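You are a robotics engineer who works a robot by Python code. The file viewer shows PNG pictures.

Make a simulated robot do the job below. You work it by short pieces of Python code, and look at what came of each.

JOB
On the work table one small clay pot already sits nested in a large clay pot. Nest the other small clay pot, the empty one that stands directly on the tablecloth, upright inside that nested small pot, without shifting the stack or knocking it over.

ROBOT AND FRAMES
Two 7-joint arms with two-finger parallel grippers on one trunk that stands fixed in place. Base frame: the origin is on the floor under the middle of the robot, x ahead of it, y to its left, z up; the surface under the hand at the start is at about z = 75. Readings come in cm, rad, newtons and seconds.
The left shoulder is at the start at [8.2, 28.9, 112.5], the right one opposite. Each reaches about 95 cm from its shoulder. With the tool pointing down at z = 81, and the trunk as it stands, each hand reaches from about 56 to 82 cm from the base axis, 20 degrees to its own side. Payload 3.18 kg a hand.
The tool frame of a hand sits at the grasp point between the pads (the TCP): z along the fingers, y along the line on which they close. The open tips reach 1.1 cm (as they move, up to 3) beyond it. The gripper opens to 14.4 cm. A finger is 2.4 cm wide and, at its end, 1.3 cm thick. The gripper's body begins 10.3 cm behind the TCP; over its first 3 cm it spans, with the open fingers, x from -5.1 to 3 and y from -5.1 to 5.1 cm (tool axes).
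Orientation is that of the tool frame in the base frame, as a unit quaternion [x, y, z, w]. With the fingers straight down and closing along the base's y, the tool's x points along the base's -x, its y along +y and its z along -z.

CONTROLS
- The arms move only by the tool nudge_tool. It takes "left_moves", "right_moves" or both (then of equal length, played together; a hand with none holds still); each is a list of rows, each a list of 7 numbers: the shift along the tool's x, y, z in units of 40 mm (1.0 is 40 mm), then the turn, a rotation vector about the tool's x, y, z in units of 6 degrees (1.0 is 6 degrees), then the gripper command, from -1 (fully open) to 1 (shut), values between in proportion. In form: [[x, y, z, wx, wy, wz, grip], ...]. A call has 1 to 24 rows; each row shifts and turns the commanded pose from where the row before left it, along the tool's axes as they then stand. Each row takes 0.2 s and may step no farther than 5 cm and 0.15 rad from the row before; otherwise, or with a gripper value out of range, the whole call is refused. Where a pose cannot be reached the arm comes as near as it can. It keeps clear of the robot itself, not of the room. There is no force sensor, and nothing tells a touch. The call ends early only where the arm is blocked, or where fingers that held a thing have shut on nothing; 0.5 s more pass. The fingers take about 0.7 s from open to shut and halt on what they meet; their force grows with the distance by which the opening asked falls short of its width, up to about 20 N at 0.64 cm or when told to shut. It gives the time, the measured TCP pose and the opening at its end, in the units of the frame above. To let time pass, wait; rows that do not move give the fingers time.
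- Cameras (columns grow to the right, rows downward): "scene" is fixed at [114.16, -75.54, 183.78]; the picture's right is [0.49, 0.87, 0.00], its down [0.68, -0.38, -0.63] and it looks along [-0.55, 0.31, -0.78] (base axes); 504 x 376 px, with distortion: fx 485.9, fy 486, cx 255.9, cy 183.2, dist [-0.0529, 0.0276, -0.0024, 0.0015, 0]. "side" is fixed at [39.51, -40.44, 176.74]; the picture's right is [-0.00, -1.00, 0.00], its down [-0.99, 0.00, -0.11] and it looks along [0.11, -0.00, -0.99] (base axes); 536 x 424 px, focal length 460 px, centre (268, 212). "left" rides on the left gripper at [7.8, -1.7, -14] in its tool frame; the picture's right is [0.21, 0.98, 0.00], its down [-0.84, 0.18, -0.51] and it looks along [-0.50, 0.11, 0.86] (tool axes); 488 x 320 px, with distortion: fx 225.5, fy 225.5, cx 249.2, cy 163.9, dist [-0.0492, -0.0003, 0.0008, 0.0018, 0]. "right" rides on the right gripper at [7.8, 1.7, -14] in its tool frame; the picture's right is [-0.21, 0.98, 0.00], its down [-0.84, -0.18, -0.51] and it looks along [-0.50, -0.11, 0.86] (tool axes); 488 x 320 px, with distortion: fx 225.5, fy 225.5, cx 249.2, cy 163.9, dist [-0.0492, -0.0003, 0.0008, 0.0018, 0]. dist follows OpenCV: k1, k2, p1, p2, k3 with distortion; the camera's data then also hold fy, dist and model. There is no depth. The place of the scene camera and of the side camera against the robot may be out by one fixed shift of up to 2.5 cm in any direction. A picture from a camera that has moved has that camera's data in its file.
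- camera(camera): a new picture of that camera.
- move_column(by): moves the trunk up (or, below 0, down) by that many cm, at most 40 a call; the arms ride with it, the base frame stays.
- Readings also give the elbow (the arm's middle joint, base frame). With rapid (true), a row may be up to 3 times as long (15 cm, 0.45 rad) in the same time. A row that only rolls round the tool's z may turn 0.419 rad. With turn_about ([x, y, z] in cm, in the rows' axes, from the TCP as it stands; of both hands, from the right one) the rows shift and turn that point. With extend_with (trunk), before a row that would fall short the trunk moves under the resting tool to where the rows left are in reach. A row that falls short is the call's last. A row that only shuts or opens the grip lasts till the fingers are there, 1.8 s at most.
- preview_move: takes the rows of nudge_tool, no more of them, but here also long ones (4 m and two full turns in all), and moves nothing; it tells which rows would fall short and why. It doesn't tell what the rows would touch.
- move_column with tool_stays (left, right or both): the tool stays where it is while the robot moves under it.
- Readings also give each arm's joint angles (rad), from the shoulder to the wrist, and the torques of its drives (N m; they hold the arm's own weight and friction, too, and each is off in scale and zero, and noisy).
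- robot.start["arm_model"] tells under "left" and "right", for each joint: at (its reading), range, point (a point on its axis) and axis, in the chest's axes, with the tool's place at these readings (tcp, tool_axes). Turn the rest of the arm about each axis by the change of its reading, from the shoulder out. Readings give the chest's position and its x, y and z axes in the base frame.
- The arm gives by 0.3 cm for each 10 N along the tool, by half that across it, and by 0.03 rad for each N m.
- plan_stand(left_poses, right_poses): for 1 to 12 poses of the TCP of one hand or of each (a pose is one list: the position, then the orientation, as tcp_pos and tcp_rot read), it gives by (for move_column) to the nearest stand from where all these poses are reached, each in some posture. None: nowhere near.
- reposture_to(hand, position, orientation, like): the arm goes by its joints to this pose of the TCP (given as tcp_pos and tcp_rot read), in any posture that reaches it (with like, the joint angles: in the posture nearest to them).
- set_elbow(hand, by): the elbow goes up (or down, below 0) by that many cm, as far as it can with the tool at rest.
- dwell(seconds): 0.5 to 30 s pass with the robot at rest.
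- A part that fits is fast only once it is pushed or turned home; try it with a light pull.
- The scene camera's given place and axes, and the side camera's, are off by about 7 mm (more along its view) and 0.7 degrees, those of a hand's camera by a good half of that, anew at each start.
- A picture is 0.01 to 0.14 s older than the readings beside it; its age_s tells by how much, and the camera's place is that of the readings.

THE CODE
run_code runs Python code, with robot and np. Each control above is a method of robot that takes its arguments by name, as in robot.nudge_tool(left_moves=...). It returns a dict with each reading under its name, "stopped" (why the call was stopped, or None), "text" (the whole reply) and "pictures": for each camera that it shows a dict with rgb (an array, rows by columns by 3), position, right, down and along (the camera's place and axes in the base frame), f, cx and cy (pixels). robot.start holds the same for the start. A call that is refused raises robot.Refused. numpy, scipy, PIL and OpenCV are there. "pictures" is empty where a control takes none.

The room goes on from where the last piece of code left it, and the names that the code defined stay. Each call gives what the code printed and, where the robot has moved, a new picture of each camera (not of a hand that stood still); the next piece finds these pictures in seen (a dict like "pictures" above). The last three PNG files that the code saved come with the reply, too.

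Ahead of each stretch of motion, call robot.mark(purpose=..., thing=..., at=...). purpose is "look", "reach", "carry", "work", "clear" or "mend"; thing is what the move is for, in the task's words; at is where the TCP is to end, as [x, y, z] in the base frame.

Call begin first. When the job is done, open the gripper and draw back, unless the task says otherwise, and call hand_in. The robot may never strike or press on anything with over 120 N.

Request:
begin()

```text
The code runs in /workdir/runs/start0.
time_s: 0.0
left_tcp_pos: [49.02, -6.77, 108.36]
left_tcp_rot: [-0.001, 1.0, -0.001, 0.001]
left_width: 14.39
left_joint angles: [2.229, -0.002, -1.613, 1.374, -1.723, 1.993, -2.417]
left_joint torques: [20.26, 4.01, 7.81, -1.81, 0.26, -0.08, 0.11]
left_elbow: [40.28, 25.48, 130.01]
right_tcp_pos: [33.03, -44.4, 107.69]
right_tcp_rot: [0.001, 1.0, 0.001, 0.0]
right_width: 14.35
right_joint angles: [0.56, 2.29, -0.117, 2.258, 2.833, -1.716, 0.962]
right_joint torques: [3.95, 12.96, 6.35, -5.55, 0.06, 0.01, 0.04]
right_elbow: [1.78, -56.63, 135.32]
trunk travel left (down, up): [-20.7, 16.2]
chest position: [6.21, 0.08, 112.75]
chest axes: [[0.9885, -0.0004, -0.1514], [0.0004, 1.0, 0.0], [0.1514, 0.0, 0.9885]]
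at 0 s; pictures: scene, right, left, side
```

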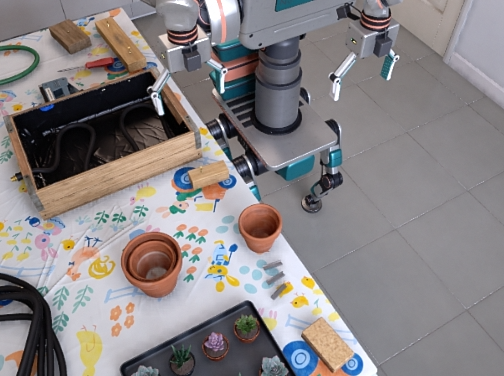

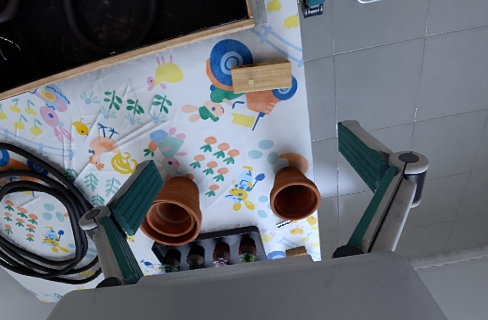

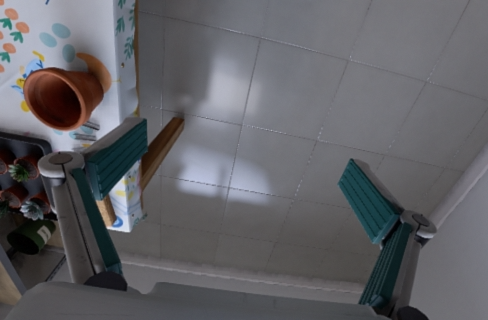

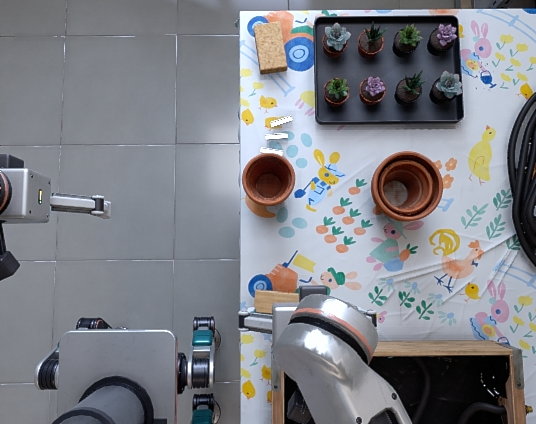

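```python
from PIL import Image
import cv2
P=robot.start['pictures']
for k,v in P.items():
    print(k,{a:(b if a!='rgb' else b.shape) for a,b in v.items()})
print({k:v for k,v in robot.start.items() if k not in('pictures','text')})
def crop(p,box,s,name):
    im=Image.fromarray(p['rgb']).crop(box); im=im.resize((im.width*s,im.height*s),Image.LANCZOS); im.save(name)
crop(P['side'],(230,130,460,240),5,'a.png')
crop(P['scene'],(105,190,300,310),6,'b.png')
crop(P['right'],(120,140,340,260),5,'c.png')
```

```text
scene {'position': array([114.16, -75.54, 183.78]), 'right': array([0.4889, 0.8723, 0.    ]), 'down': array([ 0.6805, -0.3814, -0.6256]), 'along': array([-0.5458,  0.3059, -0.7801]), 'f': 485.9, 'cx': 255.9, 'cy': 183.2, 'fy': 486.0, 'dist': array([-0.0529,  0.0276, -0.0024,  0.0015,  0.    ]), 'model': 'radial', 'age_s': 0.05, 'rgb': (376, 504, 3)}
right {'position': array([ 25.26, -42.79, 121.49]), 'right': array([ 0.2098,  0.9778, -0.0011]), 'down': array([ 0.8428, -0.1803,  0.5071]), 'along': array([ 0.4956, -0.1074, -0.8618]), 'f': 225.5, 'cx': 249.2, 'cy': 163.9, 'fy': 225.5, 'dist': array([-0.0492, -0.0003,  0.0008,  0.0018,  0.    ]), 'model': 'radial', 'age_s': 0.03, 'rgb': (320, 488, 3)}
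left {'position': array([ 41.3 ,  -8.45, 122.42]), 'right': array([-2.101e-01,  9.777e-01,  4.000e-04]), 'down': array([0.8426, 0.1809, 0.5072]), 'along': array([ 0.4958,  0.1068, -0.8618]), 'f': 225.5, 'cx': 249.2, 'cy': 163.9, 'fy': 225.5, 'dist': array([-0.0492, -0.0003,  0.0008,  0.0018,  0.    ]), 'model': 'radial', 'age_s': 0.041, 'rgb': (320, 488, 3)}
side {'position': array([ 39.51, -40.44, 176.74]), 'right': array([-0.0039, -1.    ,  0.    ]), 'down': array([-0.9941,  0.0038, -0.1082]), 'along': array([ 1.082e-01, -4.000e-04, -9.941e-01]), 'f': 459.6, 'cx': 268.0, 'cy': 212.0, 'age_s': 0.038, 'rgb': (424, 536, 3)}
{'stopped': None, 'time_s': 0.0, 'left_tcp_pos': [49.02, -6.77, 108.36], 'left_tcp_rot': [-0.001, 1.0, -0.001, 0.001], 'left_width': 14.39, 'left_joint angles': [2.229, -0.002, -1.613, 1.374, -1.723, 1.993, -2.417], 'left_joint torques': [20.26, 4.01, 7.81, -1.81, 0.26, -0.08, 0.11], 'left_elbow': [40.28, 25.48, 130.01], 'right_tcp_pos': [33.03, -44.4, 107.69], 'right_tcp_rot': [0.001, 1.0, 0.001, 0.0], 'right_width': 14.35, 'right_joint angles': [0.56, 2.29, -0.117, 2.258, 2.833, -1.716, 0.962], 'right_joint torques': [3.95, 12.96, 6.35, -5.55, 0.06, 0.01, 0.04], 'right_elbow': [1.78, -56.63, 135.32], 'trunk travel left (down, up)': [-20.7, 16.2], 'chest position': [6.21, 0.08, 112.75], 'chest axes': [[0.9885, -0.0004, -0.1514], [0.0004, 1.0, 0.0], [0.1514, 0.0, 0.9885]], 'arm_model': {'left': {'at': [2.22896, -0.00227, -1.61303, 1.37375, -1.72299, 1.99247, -2.41658], 'range': [[-1.15192, 2.96706], [-0.40143, 2.56563], [-2.56563, 2.56563], [0.03491, 2.51327], [-2.86234, 2.86234], [-2.86234, 2.86234], [-3.00197, 3.00197]], 'point': [[2.0, 21.56, 0.0], [2.0, 28.86, 0.0], [10.64, 28.83, 6.68], [30.87, 25.65, 22.15], [35.2, 15.71, 24.97], [39.28, -6.68, 26.93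], [40.11, -6.69, 21.49]], 'axis': [[0.0, -1.0, 0.0], [-0.6116, 0.0, 0.7911], [-0.7911, 0.0023, -0.6116], [0.6112, 0.0423, -0.7904], [-0.1785, 0.9802, -0.0856], [0.4905, 0.6503, 0.5801], [-0.1509, 0.001, 0.9886]], 'slides': [False, False, False, False, False, False, False], 'tcp': [43.07, -6.71, 2.12], 'tool_axes': [[-0.9886, -0.0028, -0.1509], [-0.0026, 1.0, -0.0014], [0.1509, -0.001, -0.9886]]}, 'right': {'at': [0.55973, 2.28917, -0.11711, 2.25915, 2.83249, -1.71531, 0.96203], 'range': [[-1.15192, 2.96706], [-0.40143, 2.56563], [-2.56563, 2.56563], [0.03491, 2.51327], [-2.86234, 2.86234], [-2.86234, 2.86234], [-3.00197, 3.00197]], 'point': [[2.0, -21.56, 0.0], [2.0, -28.86, 0.0], [-1.81, -37.08, 6.09], [-7.94, -56.51, 21.72], [2.74, -53.97, 23.91], [23.49, -44.4, 23.81], [24.32, -44.4, 18.37]], 'axis': [[0.0, -1.0, 0.0], [-0.8474, 0.0, -0.531], [-0.3495, -0.7529, 0.5577], [-0.2979, 0.6536, 0.6957], [0.9081, 0.4188, -0.0046], [0.7775, -0.4957, -0.387], [0.1515, 0.0002, -0.9885]], 'slides': [False, False, False, False, False, False, False], 'tcp': [27.29, -44.4, -1.0], 'tool_axes': [[-0.9885, 0.001, -0.1515], [0.0009, 1.0, 0.0003], [0.1515, 0.0002, -0.9885]]}}}
at 0 s; pictures: a.png, b.png, c.png
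```

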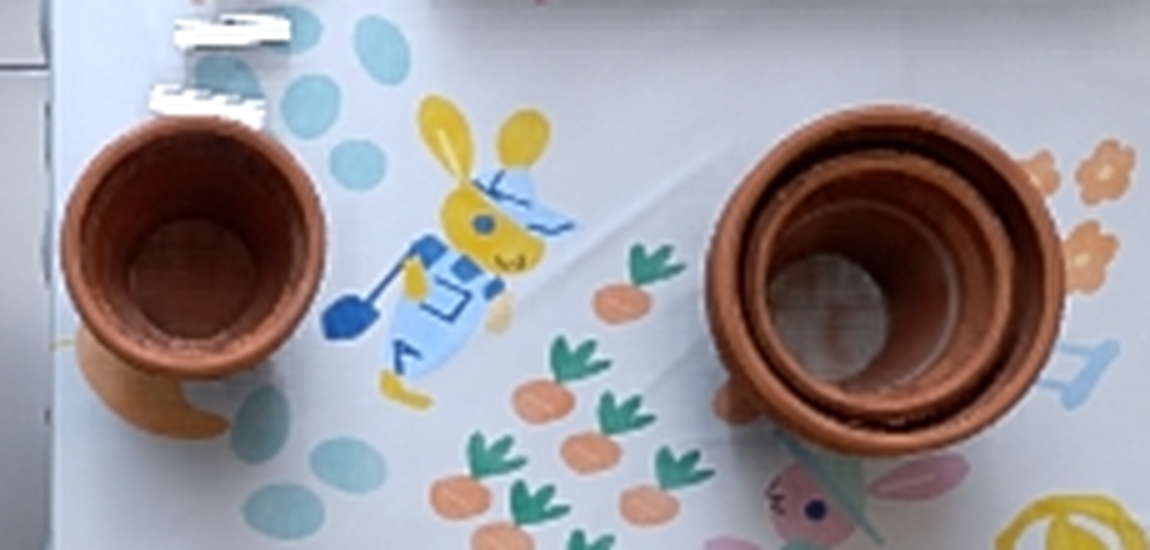

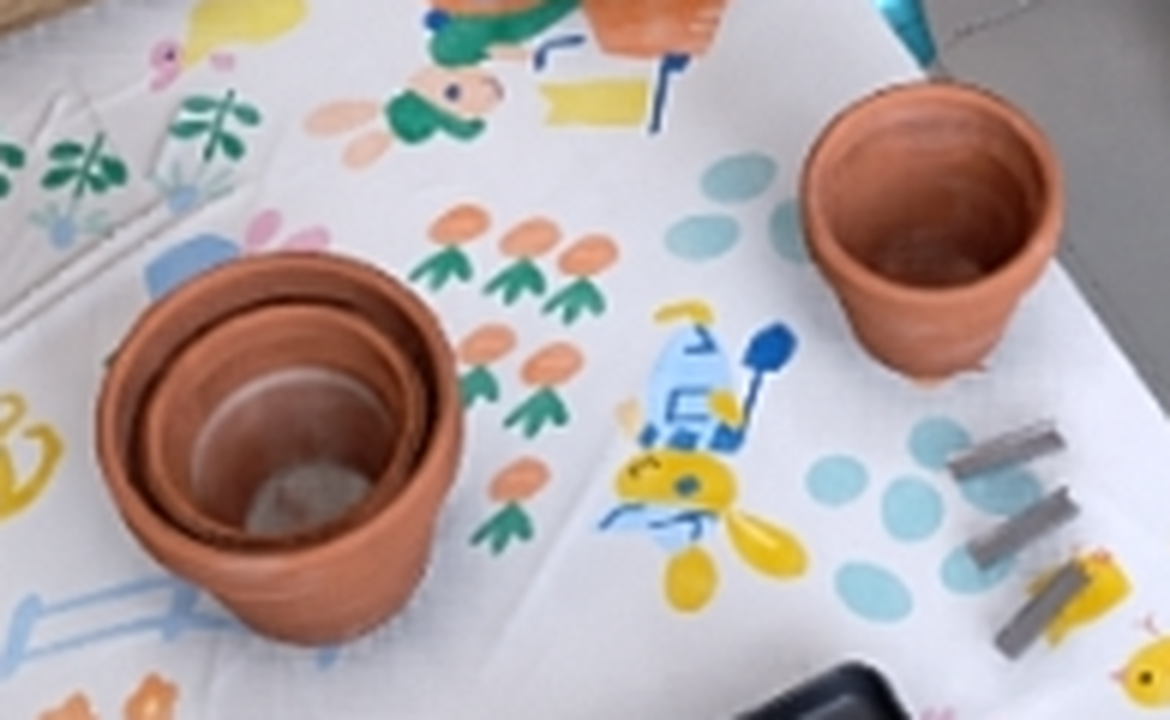

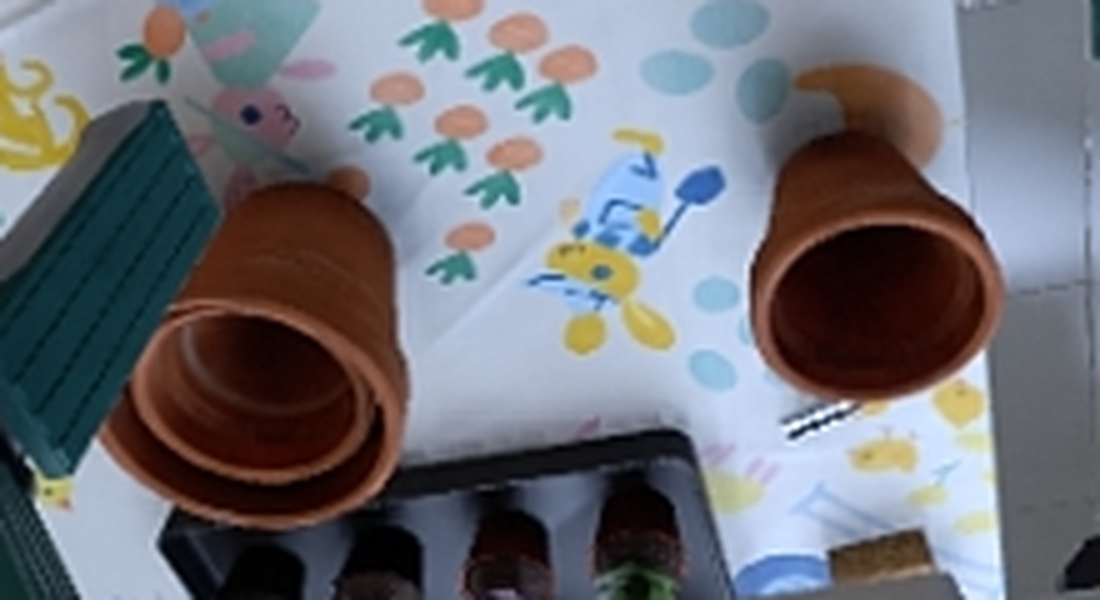

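```python
def cam(p):
    R=np.array([p['right'],p['down'],p['along']],float)
    u,s,vt=np.linalg.svd(R);R=u@vt
    K=np.array([[p['f'],0,p['cx']],[0,p.get('fy',p['f']),p['cy']],[0,0,1.]])
    return dict(R=R,t=np.array(p['position'],float),K=K,d=np.array(p.get('dist',np.zeros(5)),float),rgb=p['rgb'])
def proj(c,X):
    X=np.atleast_2d(X).astype(float); Y=(X-c['t'])@c['R'].T
    x=Y[:,0]/Y[:,2];y=Y[:,1]/Y[:,2];k1,k2,p1,p2,k3=c['d'];r2=x*x+y*y
    f=1+k1*r2+k2*r2**2+k3*r2**3
    xd=x*f+2*p1*x*y+p2*(r2+2*x*x);yd=y*f+p1*(r2+2*y*y)+2*p2*x*y
    return np.c_[xd*c['K'][0,0]+c['K'][0,2],yd*c['K'][1,1]+c['K'][1,2]]
def ray(c,uv):
    uv=np.atleast_2d(uv).astype(float)
    n=cv2.undistortPoints(uv.reshape(-1,1,2),c['K'],c['d']).reshape(-1,2)
    d=np.c_[n,np.ones(len(n))]@c['R'];return d/np.linalg.norm(d,axis=1)[:,None]
def onz(c,uv,z):
    d=ray(c,uv);return c['t']+d*((z-c['t'][2])/d[:,2])[:,None]
def tri(obs):
    A=np.zeros((3,3));b=np.zeros(3)
    for c,uv in obs:
        d=ray(c,uv)[0];M=np.eye(3)-np.outer(d,d);A+=M;b+=M@c['t']
    X=np.linalg.solve(A,b);return X,[np.round(proj(c,X)[0]-uv,1) for c,uv in obs]
C={k:cam(v) for k,v in P.items()}
def A_(x,y):return np.array([230+x/5-.5,130+y/5-.5])
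def B_(x,y):return np.array([105+x/6-.5,190+y/6-.5])
def C_(x,y):return np.array([120+x/5-.5,140+y/5-.5])
for n,a,b,c in [('eye',(484,224),(686,486),(601,272)),('shovel',(346,318),(772,346),(703,185)),('carrot',(621,302),(520,479),(470,238)),('egg',(284,511),(739,177),(730,23)),('egg2',(358,164),(836,480),(716,295)),
  ('smallrim',(194,246),(932,194),(877,305)),('bigrim',(885,279),(280,414),(252,410)),('nest',(884,286),(286,426),(253,393))]:
    print(n,tri([(C['side'],A_(*a)),(C['scene'],B_(*b)),(C['right'],C_(*c))]), tri([(C['side'],A_(*a)),(C['scene'],B_(*b))])[0])
crop(P['left'],(0,10,150,160),6,'a.png')
crop(P['side'],(230,0,536,424),3,'b.png')
crop(P['scene'],(0,0,504,376),3,'c.png')
```

```text
eye (array([ 58.94804105, -53.69819764,  76.10515738]), [array([ 1. , -0.5]), array([ 5.2, -1.3]), array([-4.5, -1. ])]) [ 58.65071645 -54.22257969  75.53589902]
shovel (array([ 54.71119895, -47.53969619,  76.32494803]), [array([ 1.2, -0.5]), array([ 4.7, -1.4]), array([-4.3, -1. ])]) [ 54.4179796  -47.97618526  75.6469644 ]
carrot (array([ 55.45432425, -59.63928332,  76.16522845]), [array([ 0.8, -0.7]), array([ 5.4, -0.8]), array([-4.9, -1. ])]) [ 55.09059773 -60.20752585  75.70781413]
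egg (array([ 46.30753232, -44.7706229 ,  76.57679698]), [array([ 1.4, -1.1]), array([ 4.6, -1.6]), array([-4.7, -1.6])]) [ 45.84145677 -45.15693359  75.58421091]
egg2 (array([ 61.63815312, -48.1660059 ,  76.13503301]), [array([ 1.2, -0.3]), array([ 4.9, -1.5]), array([-4. , -0.9])]) [ 61.40719932 -48.61282721  75.50476709]
smallrim (array([ 56.26589794, -40.79118531,  85.18013877]), [array([ 1.1, -0.1]), array([ 4.3, -1.8]), array([-4.5, -0.9])]) [ 56.08621053 -41.15091483  84.55875753]
bigrim (array([ 54.72982135, -67.89438685,  87.05163636]), [array([ 0.1, -1.3]), array([ 6.6, -0.1]), array([-7.5, -1.1])]) [ 54.24567308 -68.5936405   86.80455477]
nest (array([ 54.64053824, -68.01284708,  86.11177166]), [array([-0.5, -1.5]), array([ 5.6, -0.1]), array([-7. , -1.1])]) [ 54.17964271 -68.67215867  85.86762987]
at 0 s; pictures: a.png, b.png, c.png
```

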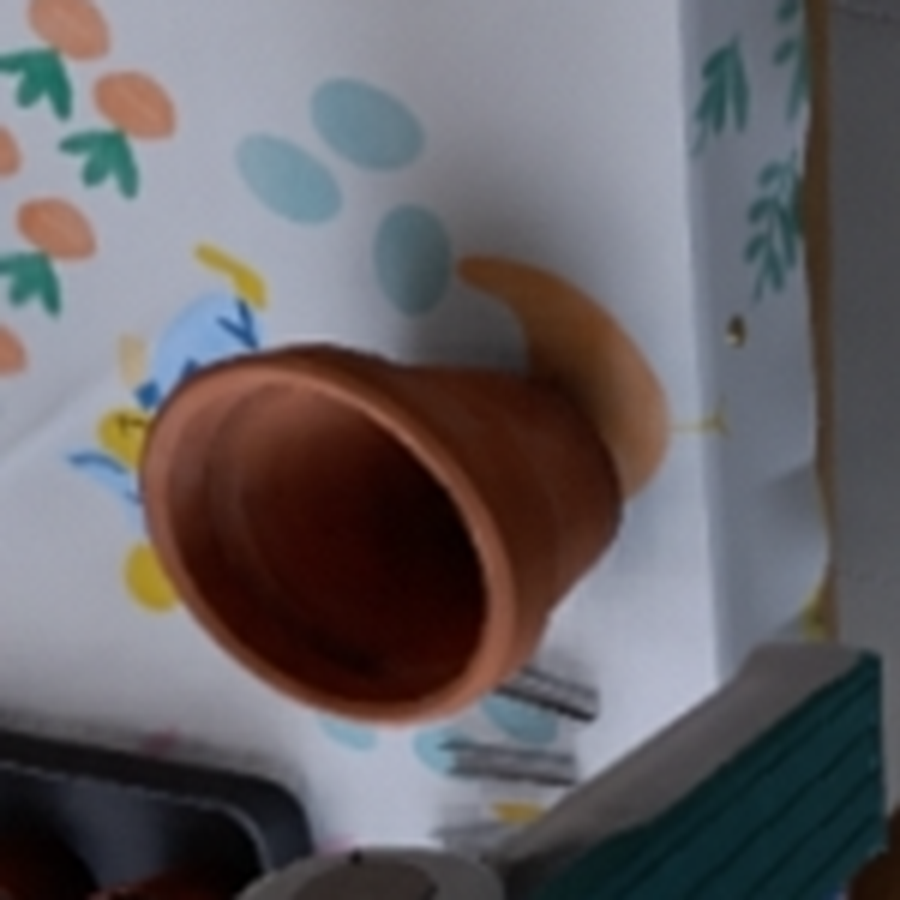

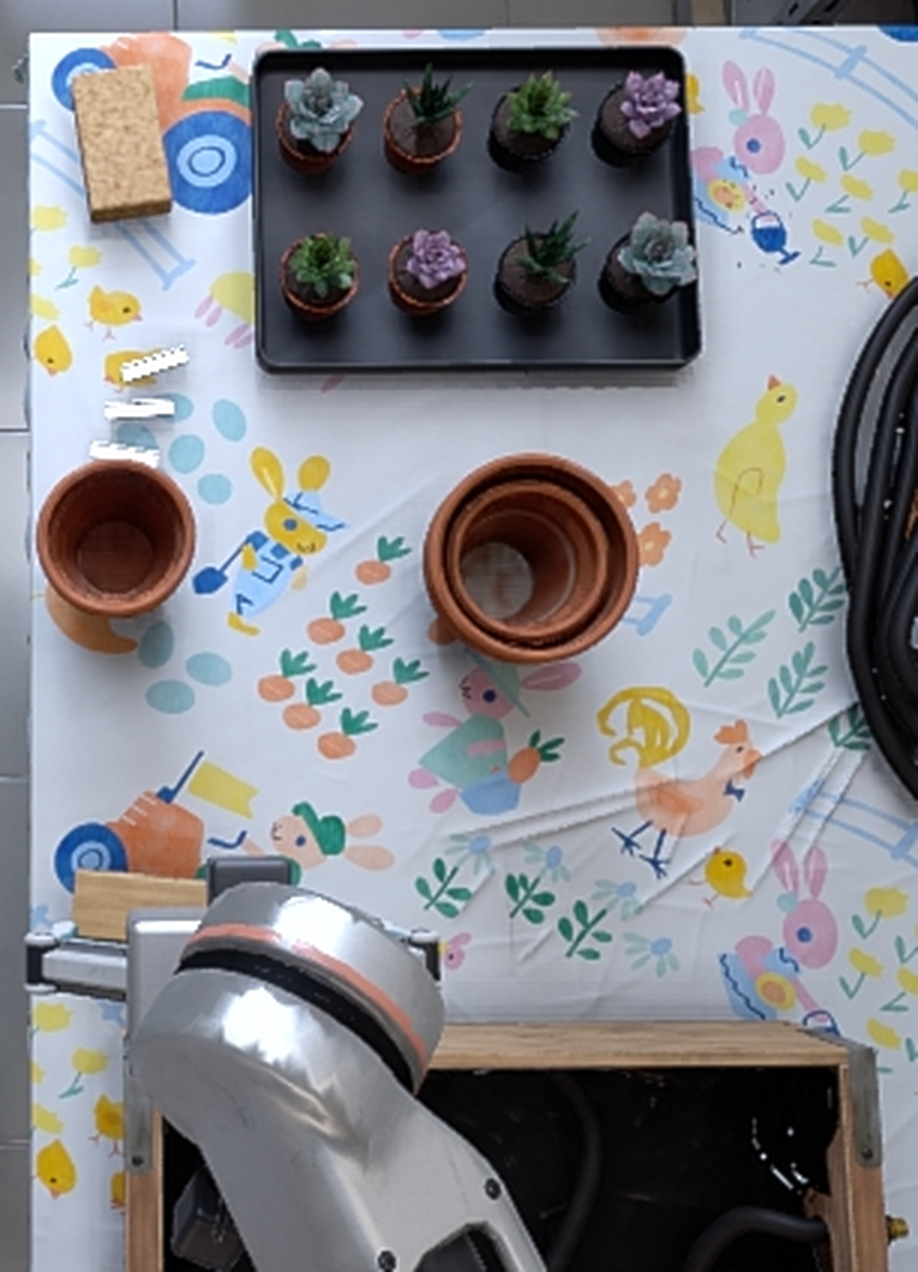

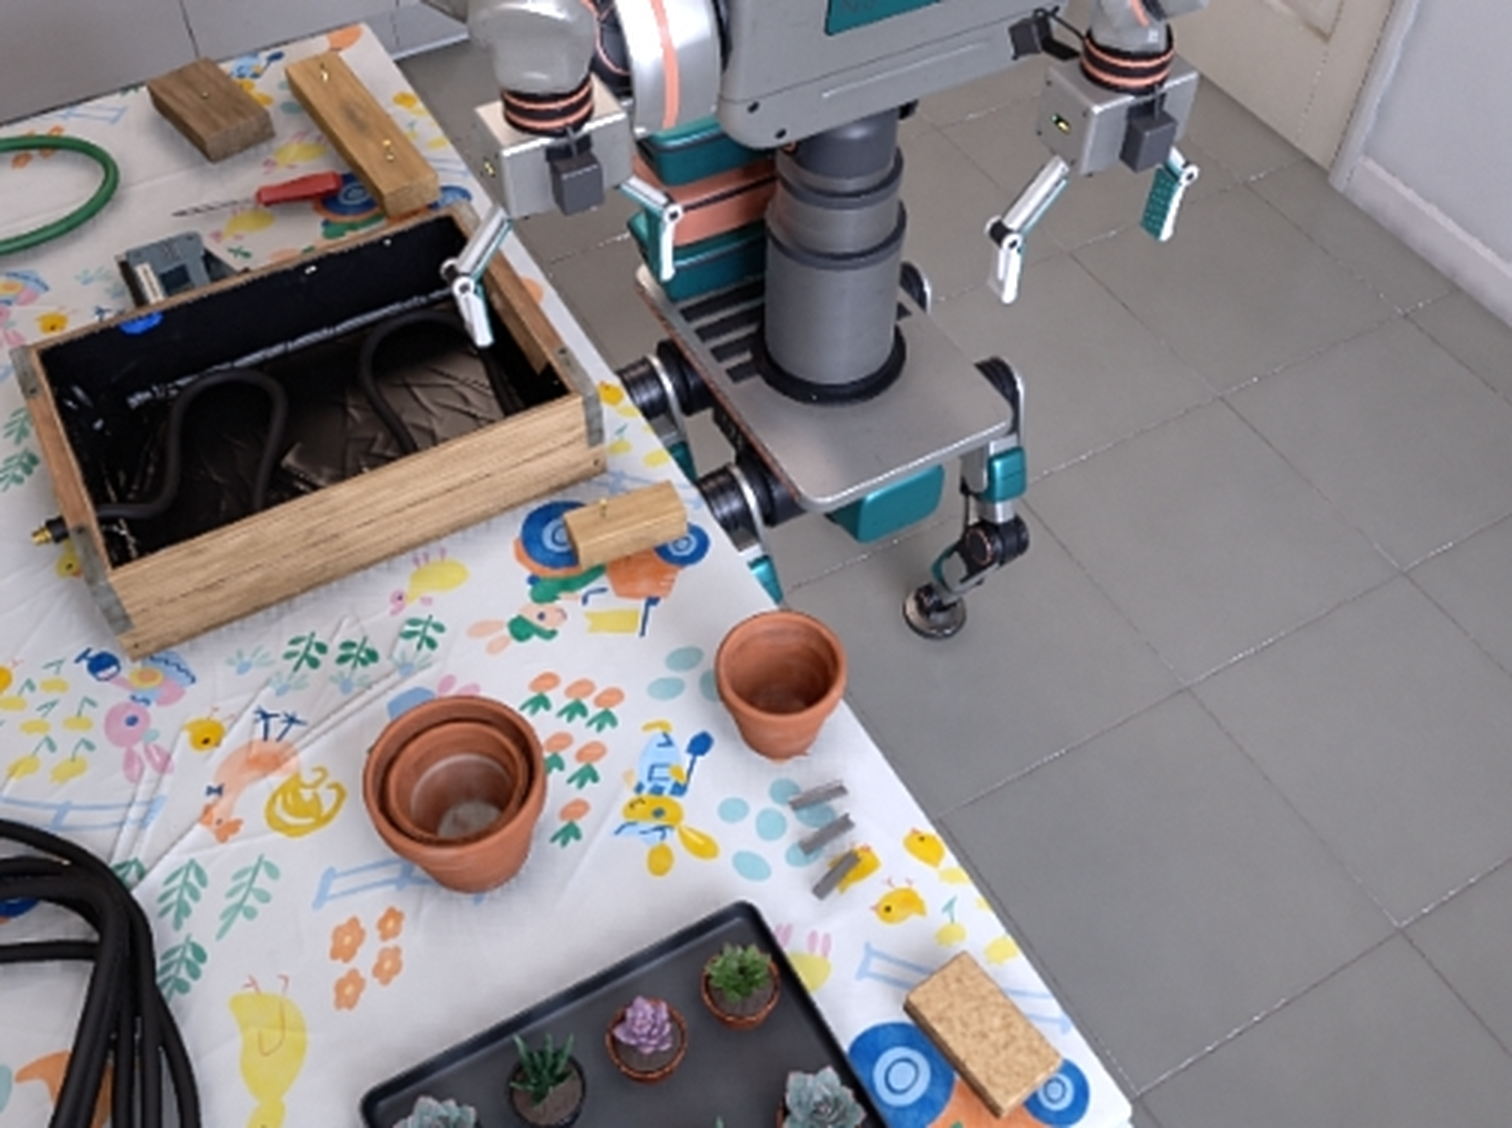

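```python
from scipy.spatial.transform import Rotation as Rot
from scipy.optimize import least_squares
def ortho(c,z=75,x0=90,y0=-32,res=0.1,H=650,W=680):
    r,cc=np.mgrid[0:H,0:W]
    X=np.c_[(x0-r*res).ravel(),(y0-cc*res).ravel(),np.full(H*W,z)]
    uv=proj(c,X).reshape(H,W,2).astype(np.float32)
    return cv2.remap(c['rgb'],uv[...,0],uv[...,1],cv2.INTER_CUBIC)
O={k:ortho(c) for k,c in C.items()}
Image.fromarray(np.vstack([np.hstack([O['side'],O['scene']]),np.hstack([O['right'],O['left']])])).save('a.png')
```

```text
at 0 s; pictures: a.png
```

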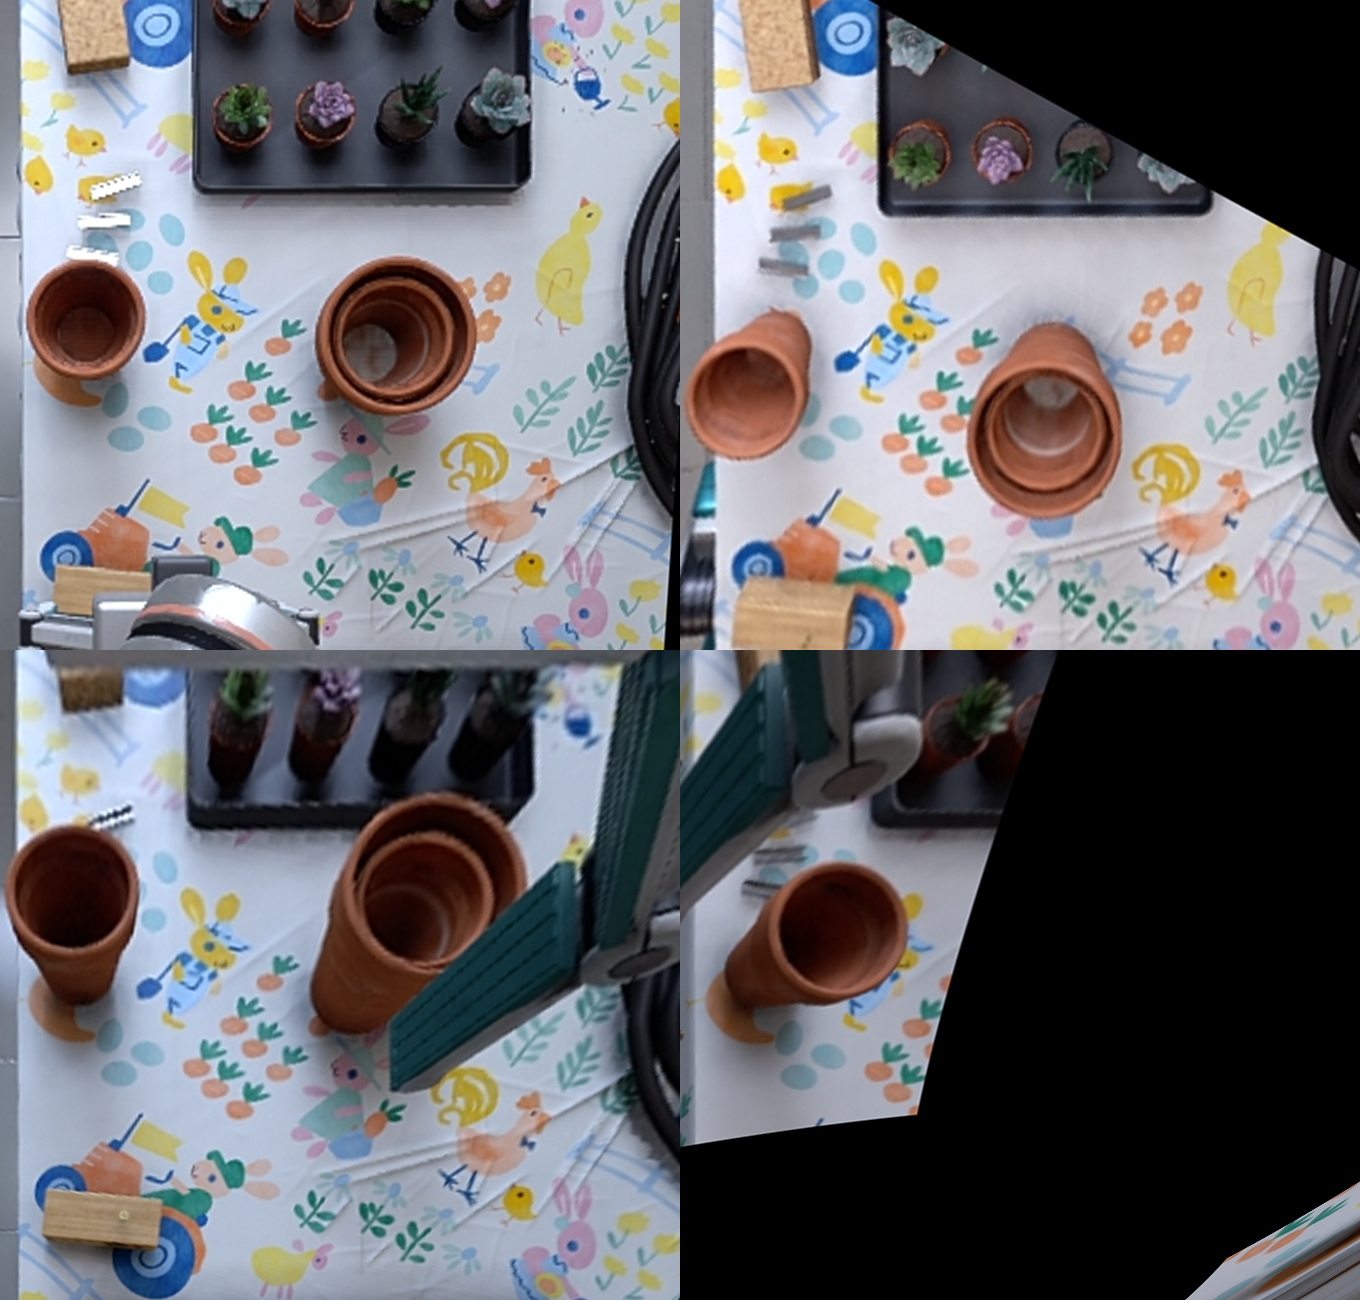

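```python
def o2X(u,v,z=75): return np.array([90-v*.1,-32-u*.1,z])
def feat(im):
    f=np.log(im.astype(np.float32)+20)
    return cv2.GaussianBlur(f,(0,0),1.5)-cv2.GaussianBlur(f,(0,0),8)
def match(Fa,Fb,u,v,h=18,s=32):
    H,W=Fa.shape[:2]
    if u-h<0 or v-h<0 or u+h>=W or v+h>=H: return None
    T=Fa[v-h:v+h+1,u-h:u+h+1]
    u0=max(0,u-h-s);v0=max(0,v-h-s)
    S=Fb[v0:v+h+s+1,u0:u+h+s+1]
    m=cv2.matchTemplate(S,T,cv2.TM_CCOEFF_NORMED)
    j,i=np.unravel_index(m.argmax(),m.shape)
    if not(0<j<m.shape[0]-1 and 0<i<m.shape[1]-1):return None
    di=.5*(m[j,i-1]-m[j,i+1])/(m[j,i-1]-2*m[j,i]+m[j,i+1]);dj=.5*(m[j-1,i]-m[j+1,i])/(m[j-1,i]-2*m[j,i]+m[j+1,i])
    return u0+i+di+h,v0+j+dj+h,m[j,i]
pts=[(124,437),(153,417),(113,401),(212,425),(228,447),(253,468),(245,382),(268,404),(293,428),(283,338),(158,350),(180,387),(225,315),(200,270),(232,272),(160,280),(170,233),(140,255),(165,505),(140,490),(235,540),(265,545),(320,580),(390,585),(425,608),(470,548),(528,568),(540,482),(475,455),(540,403),(590,430),(608,370),(322,500),(360,515),(85,143),(38,178),(580,600),(495,288),(550,315),(583,212),(63,550),(90,398),(475,625),(590,88),(120,105)]
F={k:feat(v) for k,v in O.items()}
obs=[]
for n,(u,v) in enumerate(pts):
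    o=[('side',proj(C['side'],o2X(u,v))[0])];s=''
    for k in('scene','right','left'):
        m=match(F['side'],F[k],u,v)
        if m and m[2]>.8:
            o.append((k,proj(C[k],o2X(m[0],m[1]))[0]));s+=f' {k} {m[0]-u:.1f},{m[1]-v:.1f} ({m[2]:.2f})'
    print(n,(u,v),s)
    if len(o)>1: obs.append((o2X(u,v),o))
```

```text
0 (124, 437)  scene 11.7,9.6 (0.92) right -6.7,-15.0 (0.99) left -6.9,-11.9 (0.99)
1 (153, 417)  scene 11.6,9.7 (0.98) right -6.9,-14.7 (0.99) left -6.4,-11.8 (0.99)
2 (113, 401)  right -6.2,-14.5 (0.94) left -7.1,-12.2 (0.93)
3 (212, 425)  scene 11.1,10.0 (0.99) right -7.6,-14.9 (0.99) left -5.1,-11.6 (0.99)
4 (228, 447)  scene 11.2,10.3 (0.99) right -7.8,-15.1 (0.99)
5 (253, 468)  scene 11.0,10.5 (0.98) right -8.0,-15.4 (0.99)
6 (245, 382)  scene 11.2,9.8 (0.99) right -8.0,-14.2 (0.99)
7 (268, 404)  scene -9.6,-14.3 (0.91) right -8.0,-14.7 (0.99)
8 (293, 428)  right -8.4,-15.0 (0.99)
9 (283, 338)  scene 11.1,9.8 (0.98) right -8.2,-13.9 (0.99)
10 (158, 350)  scene 11.4,9.3 (0.96) right -6.8,-13.8 (0.96)
11 (180, 387)  scene 11.0,10.0 (0.98) right -6.8,-14.3 (0.97) left -5.2,-12.2 (0.94)
12 (225, 315)  scene 11.1,9.3 (0.97) right -7.8,-13.5 (0.91)
13 (200, 270)  scene 11.3,9.2 (0.98) right -7.2,-12.9 (0.98)
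14 (232, 272)  scene 11.4,9.2 (0.99) right -7.2,-13.5 (0.99)
15 (160, 280) 
16 (170, 233)  scene 11.6,9.2 (0.98) right -6.0,-12.2 (0.89)
17 (140, 255) 
18 (165, 505)  scene 12.1,10.5 (0.97) right -7.0,-15.9 (1.00)
19 (140, 490)  scene 11.2,10.2 (0.97) right -6.7,-15.7 (0.98)
20 (235, 540)  scene 11.2,10.7 (0.98) right -7.9,-16.4 (0.99)
21 (265, 545)  scene 11.0,10.8 (0.99) right -8.0,-16.6 (0.99)
22 (320, 580)  scene 11.0,11.8 (0.97) right -9.0,-17.2 (0.99)
23 (390, 585)  scene 11.1,12.0 (0.98) right -9.7,-17.3 (0.99)
24 (425, 608)  scene 11.1,12.5 (0.98) right -10.2,-17.5 (0.98)
25 (470, 548)  scene 11.0,12.1 (0.98) right -10.3,-16.7 (0.98)
26 (528, 568)  scene 11.5,13.0 (0.98) right -11.2,-16.8 (0.99)
27 (540, 482)  scene 11.4,12.3 (0.97) right -10.7,-15.9 (0.98)
28 (475, 455)  scene 11.2,11.6 (0.98) right -10.0,-15.5 (0.93)
29 (540, 403)  scene 11.7,11.1 (0.98)
30 (590, 430)  scene 11.8,11.7 (0.98) right -11.0,-15.4 (0.96)
31 (608, 370)  scene 10.2,11.0 (0.82)
32 (322, 500)  right -8.9,-16.0 (0.99)
33 (360, 515)  right -9.5,-16.6 (0.96)
34 (85, 143)  scene 11.9,8.2 (0.98) right -5.6,-11.1 (0.96)
35 (38, 178)  scene 12.2,7.7 (0.96)
36 (580, 600)  scene 11.7,13.2 (0.98) right -11.7,-17.4 (0.98)
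37 (495, 288)  scene 11.5,10.4 (0.98)
38 (550, 315)  scene 11.9,10.7 (0.99)
39 (583, 212) 
40 (63, 550)  scene 11.3,10.2 (0.97) right -6.4,-16.3 (0.90)
41 (90, 398)  right -6.1,-14.4 (0.93) left -7.5,-12.4 (0.91)
42 (475, 625)  right -10.8,-17.7 (0.98)
43 (590, 88)  right -9.6,-12.3 (0.93)
44 (120, 105)  scene 11.9,8.2 (0.95) right -6.0,-11.2 (0.92)
at 0 s; pictures: none, as the robot has not moved
```

```python
obs=[(X,[(k,uv) for k,uv in o if not(k=='scene' and (np.allclose(X,o2X(268,404)) or np.allclose(X,o2X(608,370))))]) for X,o in obs]
obs=[(X,o) for X,o in obs if len(o)>1]
names=['side','scene','right','left']
def adj(c,p):
    d=dict(c);d['t']=c['t']+p[:3];d['R']=c['R']@Rot.from_rotvec(p[3:6]).as_matrix().T;return d
def unpack(x): return {k:adj(C[k],x[6*i:6*i+6]) for i,k in enumerate(names)}
def res(x):
    D=unpack(x);z=x[24];sh=x[25:28];r=[]
    for n,(X,o) in enumerate(obs):
        Y=np.r_[x[28+2*n:30+2*n],z]
        for k,uv in o: r+=list((proj(D[k],Y)[0]-uv)/.25)
    for i,k in enumerate(names):
        p=x[6*i:6*i+6]
        if i<2: r+=list((p[:3]-sh)/.5)+list(p[3:]/.007)
        else: r+=list(p[:3]/.25)+list(p[3:]/.004)
    r+=list(sh/1.0)+[(z-75)/.5]
    return np.array(r)
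x0=np.r_[np.zeros(24),75,0,0,0,np.concatenate([X[:2] for X,o in obs])]
S=least_squares(res,x0,loss='soft_l1')
np.set_printoptions(precision=3,suppress=True)
print(S.x[:24].reshape(4,6),S.x[24:28],np.std(S.fun))
D=unpack(S.x);ZT=S.x[24]
def L_(x,y):return np.array([x/6-.5,10+y/6-.5])
for n,a,b,c in [('smallrim',(194,246),(932,194),(877,305)),('bigrim',(885,279),(280,414),(252,410)),('nest',(884,286),(286,426),(253,393))]:
    print(n,tri([(D['side'],A_(*a)),(D['scene'],B_(*b)),(D['right'],C_(*c))]), tri([(D['side'],A_(*a)),(D['scene'],B_(*b))])[0])
def circ(c,r,n=90):
    a=np.linspace(0,2*np.pi,n,endpoint=False);return np.c_[c[0]+r*np.cos(a),c[1]+r*np.sin(a),np.full(n,c[2])]
def over(c,circles,size=500,pad=8):
    U=[proj(c,circ(*k)) for k in circles];al=np.vstack(U)
    m=(al.max(0)+al.min(0))/2;h=(al.max(0)-al.min(0)).max()/2+pad;s=size/(2*h)
    M=np.array([[s,0,-(m[0]-h)*s],[0,s,-(m[1]-h)*s]])
    im=cv2.warpAffine(c['rgb'],M,(size,size),flags=cv2.INTER_CUBIC)
    im=(255*(im/255.)**.75).astype(np.uint8)
    for u in U:
        for p in (u-(m-h))*s: cv2.circle(im,(int(round(p[0])),int(round(p[1]))),1,(0,255,0),-1)
    return im
```

```text
[[ 0.941  0.845 -0.396  0.001 -0.005 -0.001]
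 [ 1.237  0.937 -0.114  0.01  -0.008 -0.003]
 [-0.285  0.156  0.453  0.004 -0.    -0.   ]
 [ 0.176 -0.237 -0.344  0.004 -0.001  0.003]] [74.988  0.988  0.81  -0.224] 0.3406300013092532
smallrim (array([ 57.834, -39.558,  84.053]), [array([-0.3, -0. ]), array([ 0., -0.]), array([-0.4,  0.1])]) [ 57.842 -39.601  84.076]
bigrim (array([ 55.98 , -67.029,  86.303]), [array([-0.1, -0.2]), array([ 0.5, -0. ]), array([-0.6, -0.1])]) [ 55.93  -67.092  86.257]
nest (array([ 55.891, -67.142,  85.351]), [array([-0.7, -0.4]), array([-0.5, -0.1]), array([-0.2, -0.1])]) [ 55.873 -67.163  85.331]
at 0 s; pictures: none, as the robot has not moved
```

```python
sp=np.array([57.83,-39.57]);bp=np.array([55.93,-67.07])
small=[((*sp,84.0),5.35),((*sp,75.1),3.35)]
big=[((*bp,86.2),7.05),((*bp,85.3),5.35),((*bp,75.1),4.6)]
Image.fromarray(np.vstack([np.hstack([over(D[k],small) for k in names[:2]]),np.hstack([over(D[k],small) for k in names[2:]])])).save('a.png')
Image.fromarray(np.hstack([over(D[k],big) for k in names[:3]])).save('b.png')
```

```text
at 0 s; pictures: a.png, b.png
```

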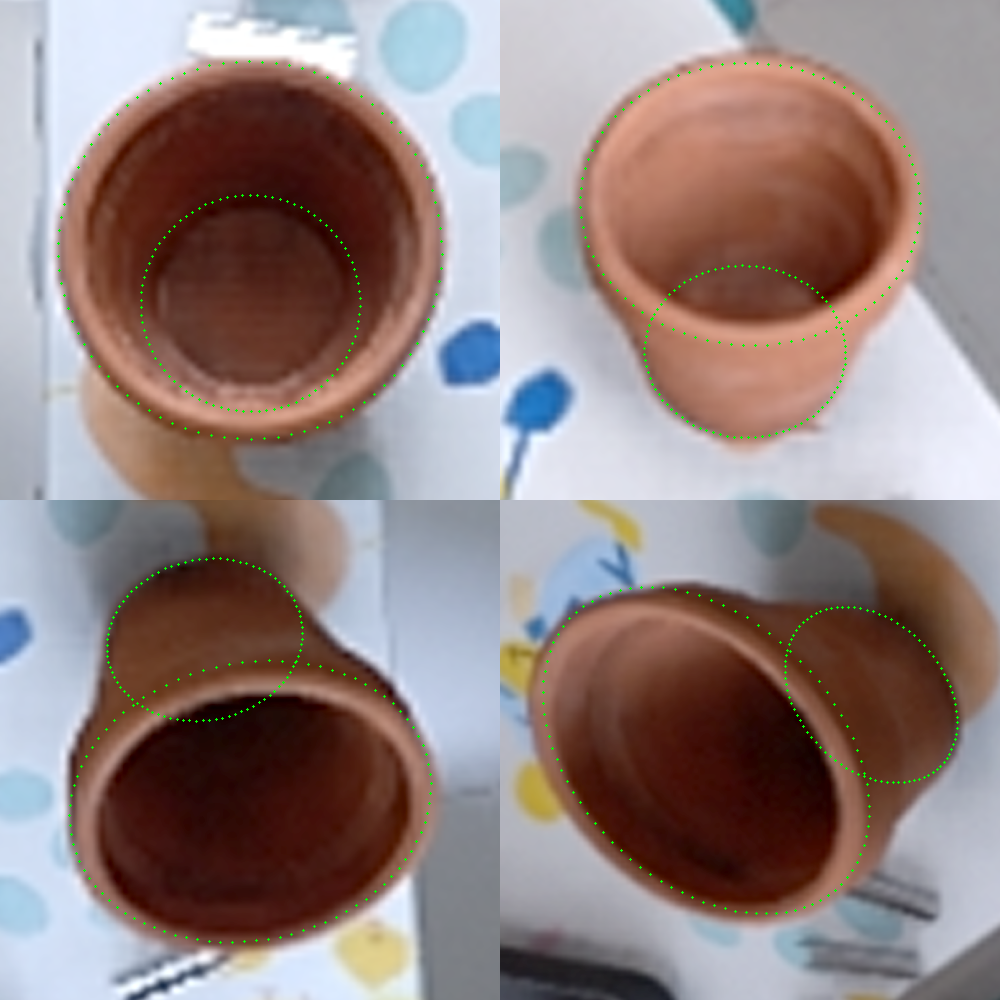

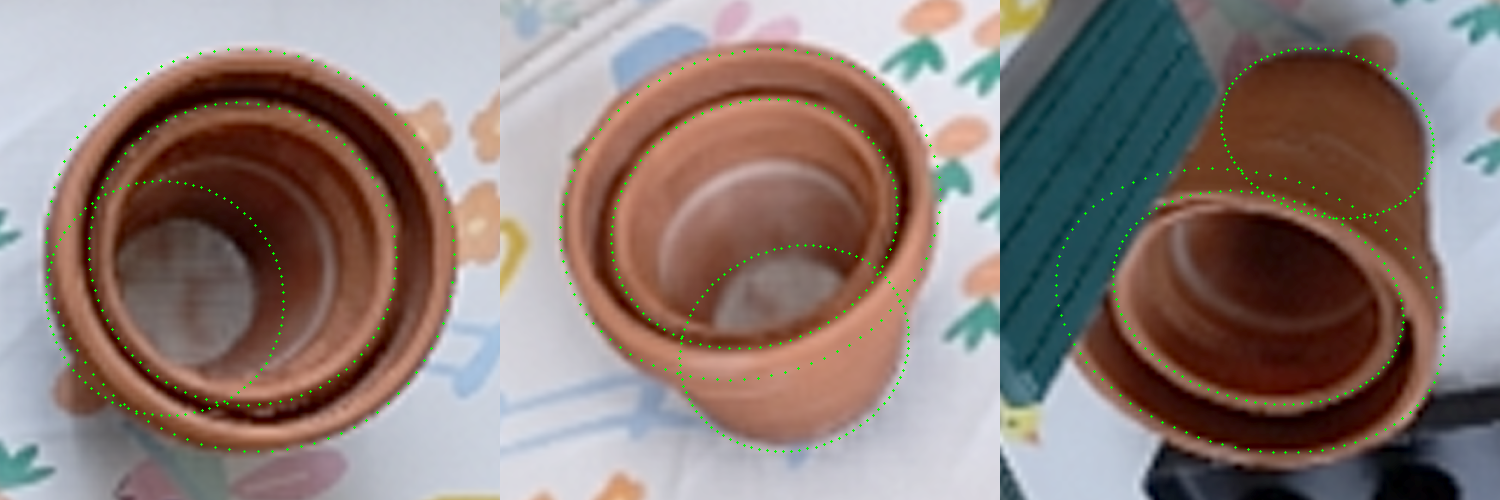

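```python
Rd=Rot.from_quat([0,1,0,0])
def rows_to(p0,R0,ps,Rs,gs):
    rows=[];p=np.array(p0,float);R=R0
    for q,Q,g in zip(ps,Rs,gs):
        rows.append([*map(float,R.inv().apply(np.array(q)-p)/4),*map(float,np.degrees((R.inv()*Q).as_rotvec())/6),float(g)]);p=np.array(q,float);R=Q
    return rows
def bez(ctrl,n,ease=True):
    from math import comb
    ctrl=np.array(ctrl,float);m=len(ctrl)-1;t=np.linspace(0,1,600)
    Pp=sum(comb(m,i)*(t**i*(1-t)**(m-i))[:,None]*ctrl[i] for i in range(m+1))
    s=np.r_[0,np.cumsum(np.linalg.norm(np.diff(Pp,axis=0),axis=1))]
    u=np.arange(1,n+1)/n
    if ease:u=u*u*(3-2*u)
    return np.c_[[np.interp(u*s[-1],s,Pp[:,i]) for i in range(3)]].T
st=robot.start
def pose(st): return np.array(st['right_tcp_pos']),Rot.from_quat(st['right_tcp_rot'])
p0,R0=pose(st)
way=[(*sp,92),(*sp,85.1),(*sp,100),(*bp,100),(*bp,89.5),(*bp,102)]
r=robot.preview_move(right_moves=rows_to(p0,R0,way,[Rd]*6,[-1]*6));print(r['text'])
small=[((*sp,84.5),4.95),((*sp,82.4),5.2),((*sp,76),2.75)]
big=[((*bp,86.9),6.55),((*bp,85.6),4.95),((*bp,77),2.75)]
Image.fromarray(np.vstack([np.hstack([over(D[k],small,pad=14) for k in names[:2]]),np.hstack([over(D[k],small,pad=14) for k in names[2:]])])).save('a.png')
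Image.fromarray(np.hstack([over(D[k],big) for k in names[:3]])).save('b.png')
```

```text
every row is in reach
at 0 s; pictures: scene, side, a.png, b.png
```

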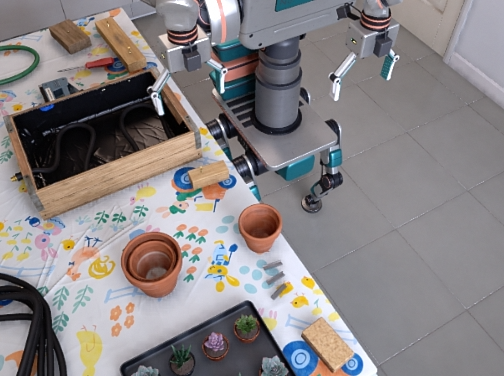

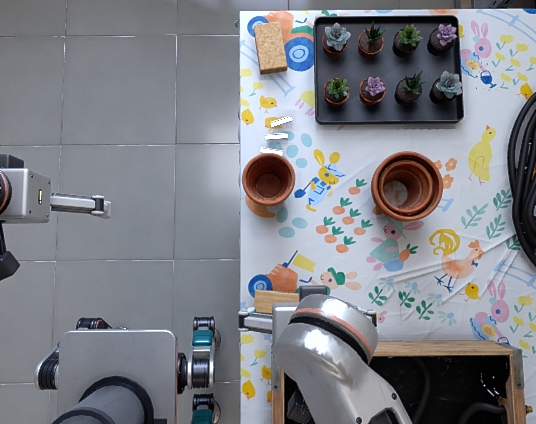

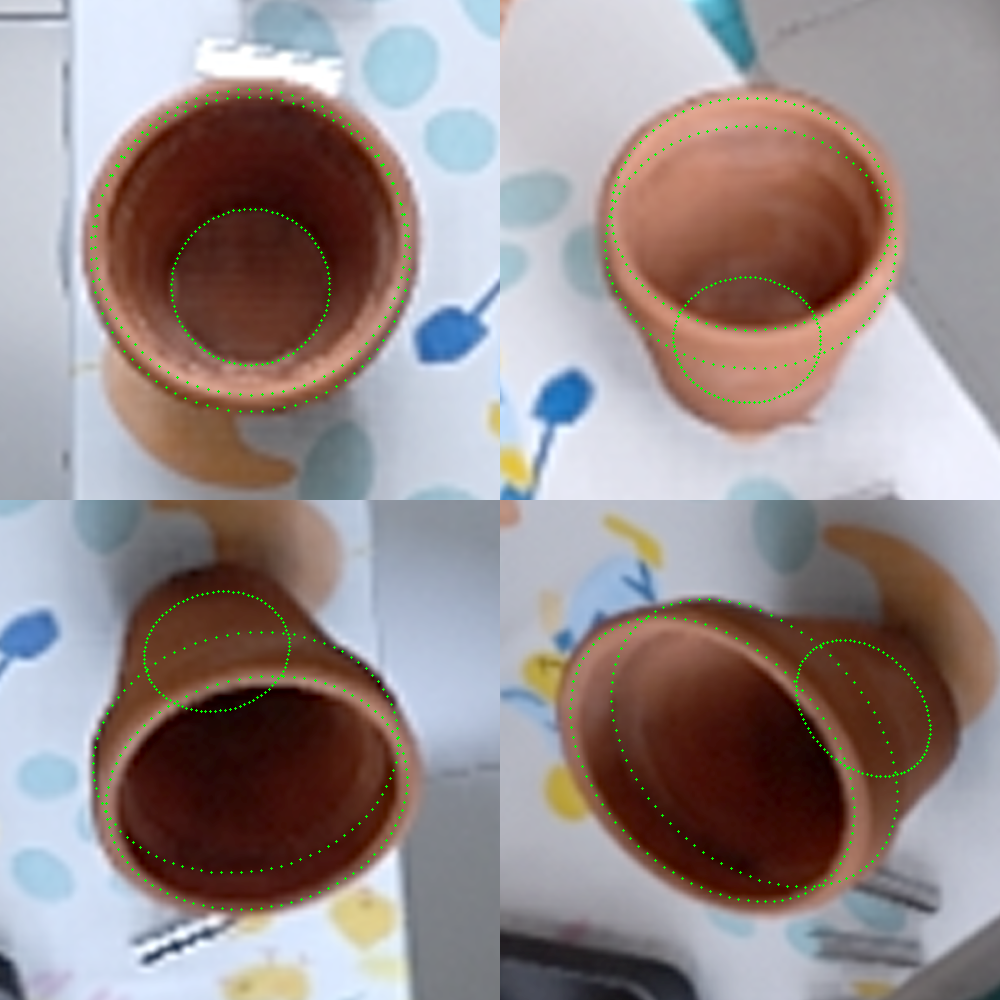

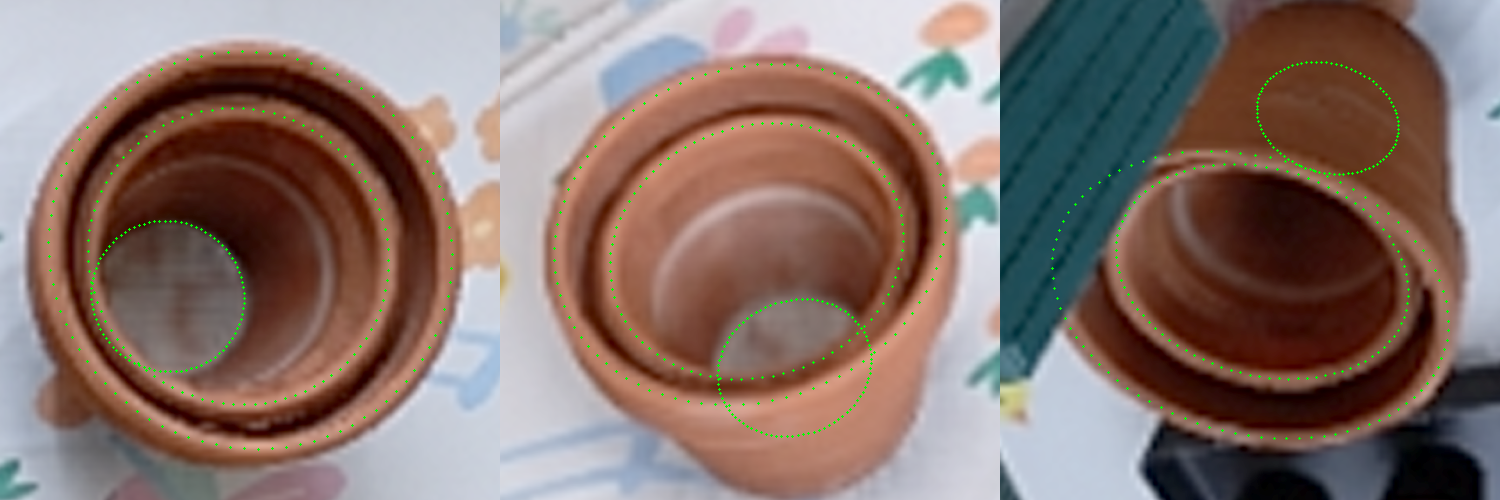

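```python
tgt=np.r_[sp,90.5]
robot.mark(purpose="reach",thing="empty small clay pot on the tablecloth",at=[float(sp[0]),float(sp[1]),85.1])
n=12
ps=bez([p0,(50,-41,105),(*sp,101),tgt],n)
st=robot.nudge_tool(right_moves=rows_to(p0,R0,ps,[Rd]*n,[-1]*n));print(st['text'])
st1=st
```

```text
time_s: 3.0
left_tcp_pos: [49.02, -6.77, 108.36]
left_tcp_rot: [-0.001, 1.0, -0.001, 0.001]
left_width: 14.39
left_joint angles: [2.229, -0.003, -1.613, 1.374, -1.723, 1.993, -2.417]
left_joint torques: [20.22, 4.05, 6.94, -2.3, 0.25, -0.16, 0.13]
left_elbow: [40.23, 25.6, 129.98]
right_tcp_pos: [57.91, -39.47, 90.56]
right_tcp_rot: [0.001, 1.0, 0.001, 0.0]
right_width: 14.35
right_joint angles: [-0.696, 2.346, 0.599, 1.698, 2.424, -1.356, 0.941]
right_joint torques: [17.74, 8.36, 8.11, -3.44, -0.06, 0.08, 0.1]
right_elbow: [29.95, -53.54, 128.02]
right joints allow a turn about the tool's z of: [2.269, -4.189]
trunk travel left (down, up): [-20.7, 16.2]
chest position: [6.22, 0.08, 112.74]
chest axes: [[0.9884, 0.0, -0.1516], [0.0, 1.0, 0.0], [0.1516, 0.0, 0.9884]]
at 3 s; pictures: scene, right, side
```

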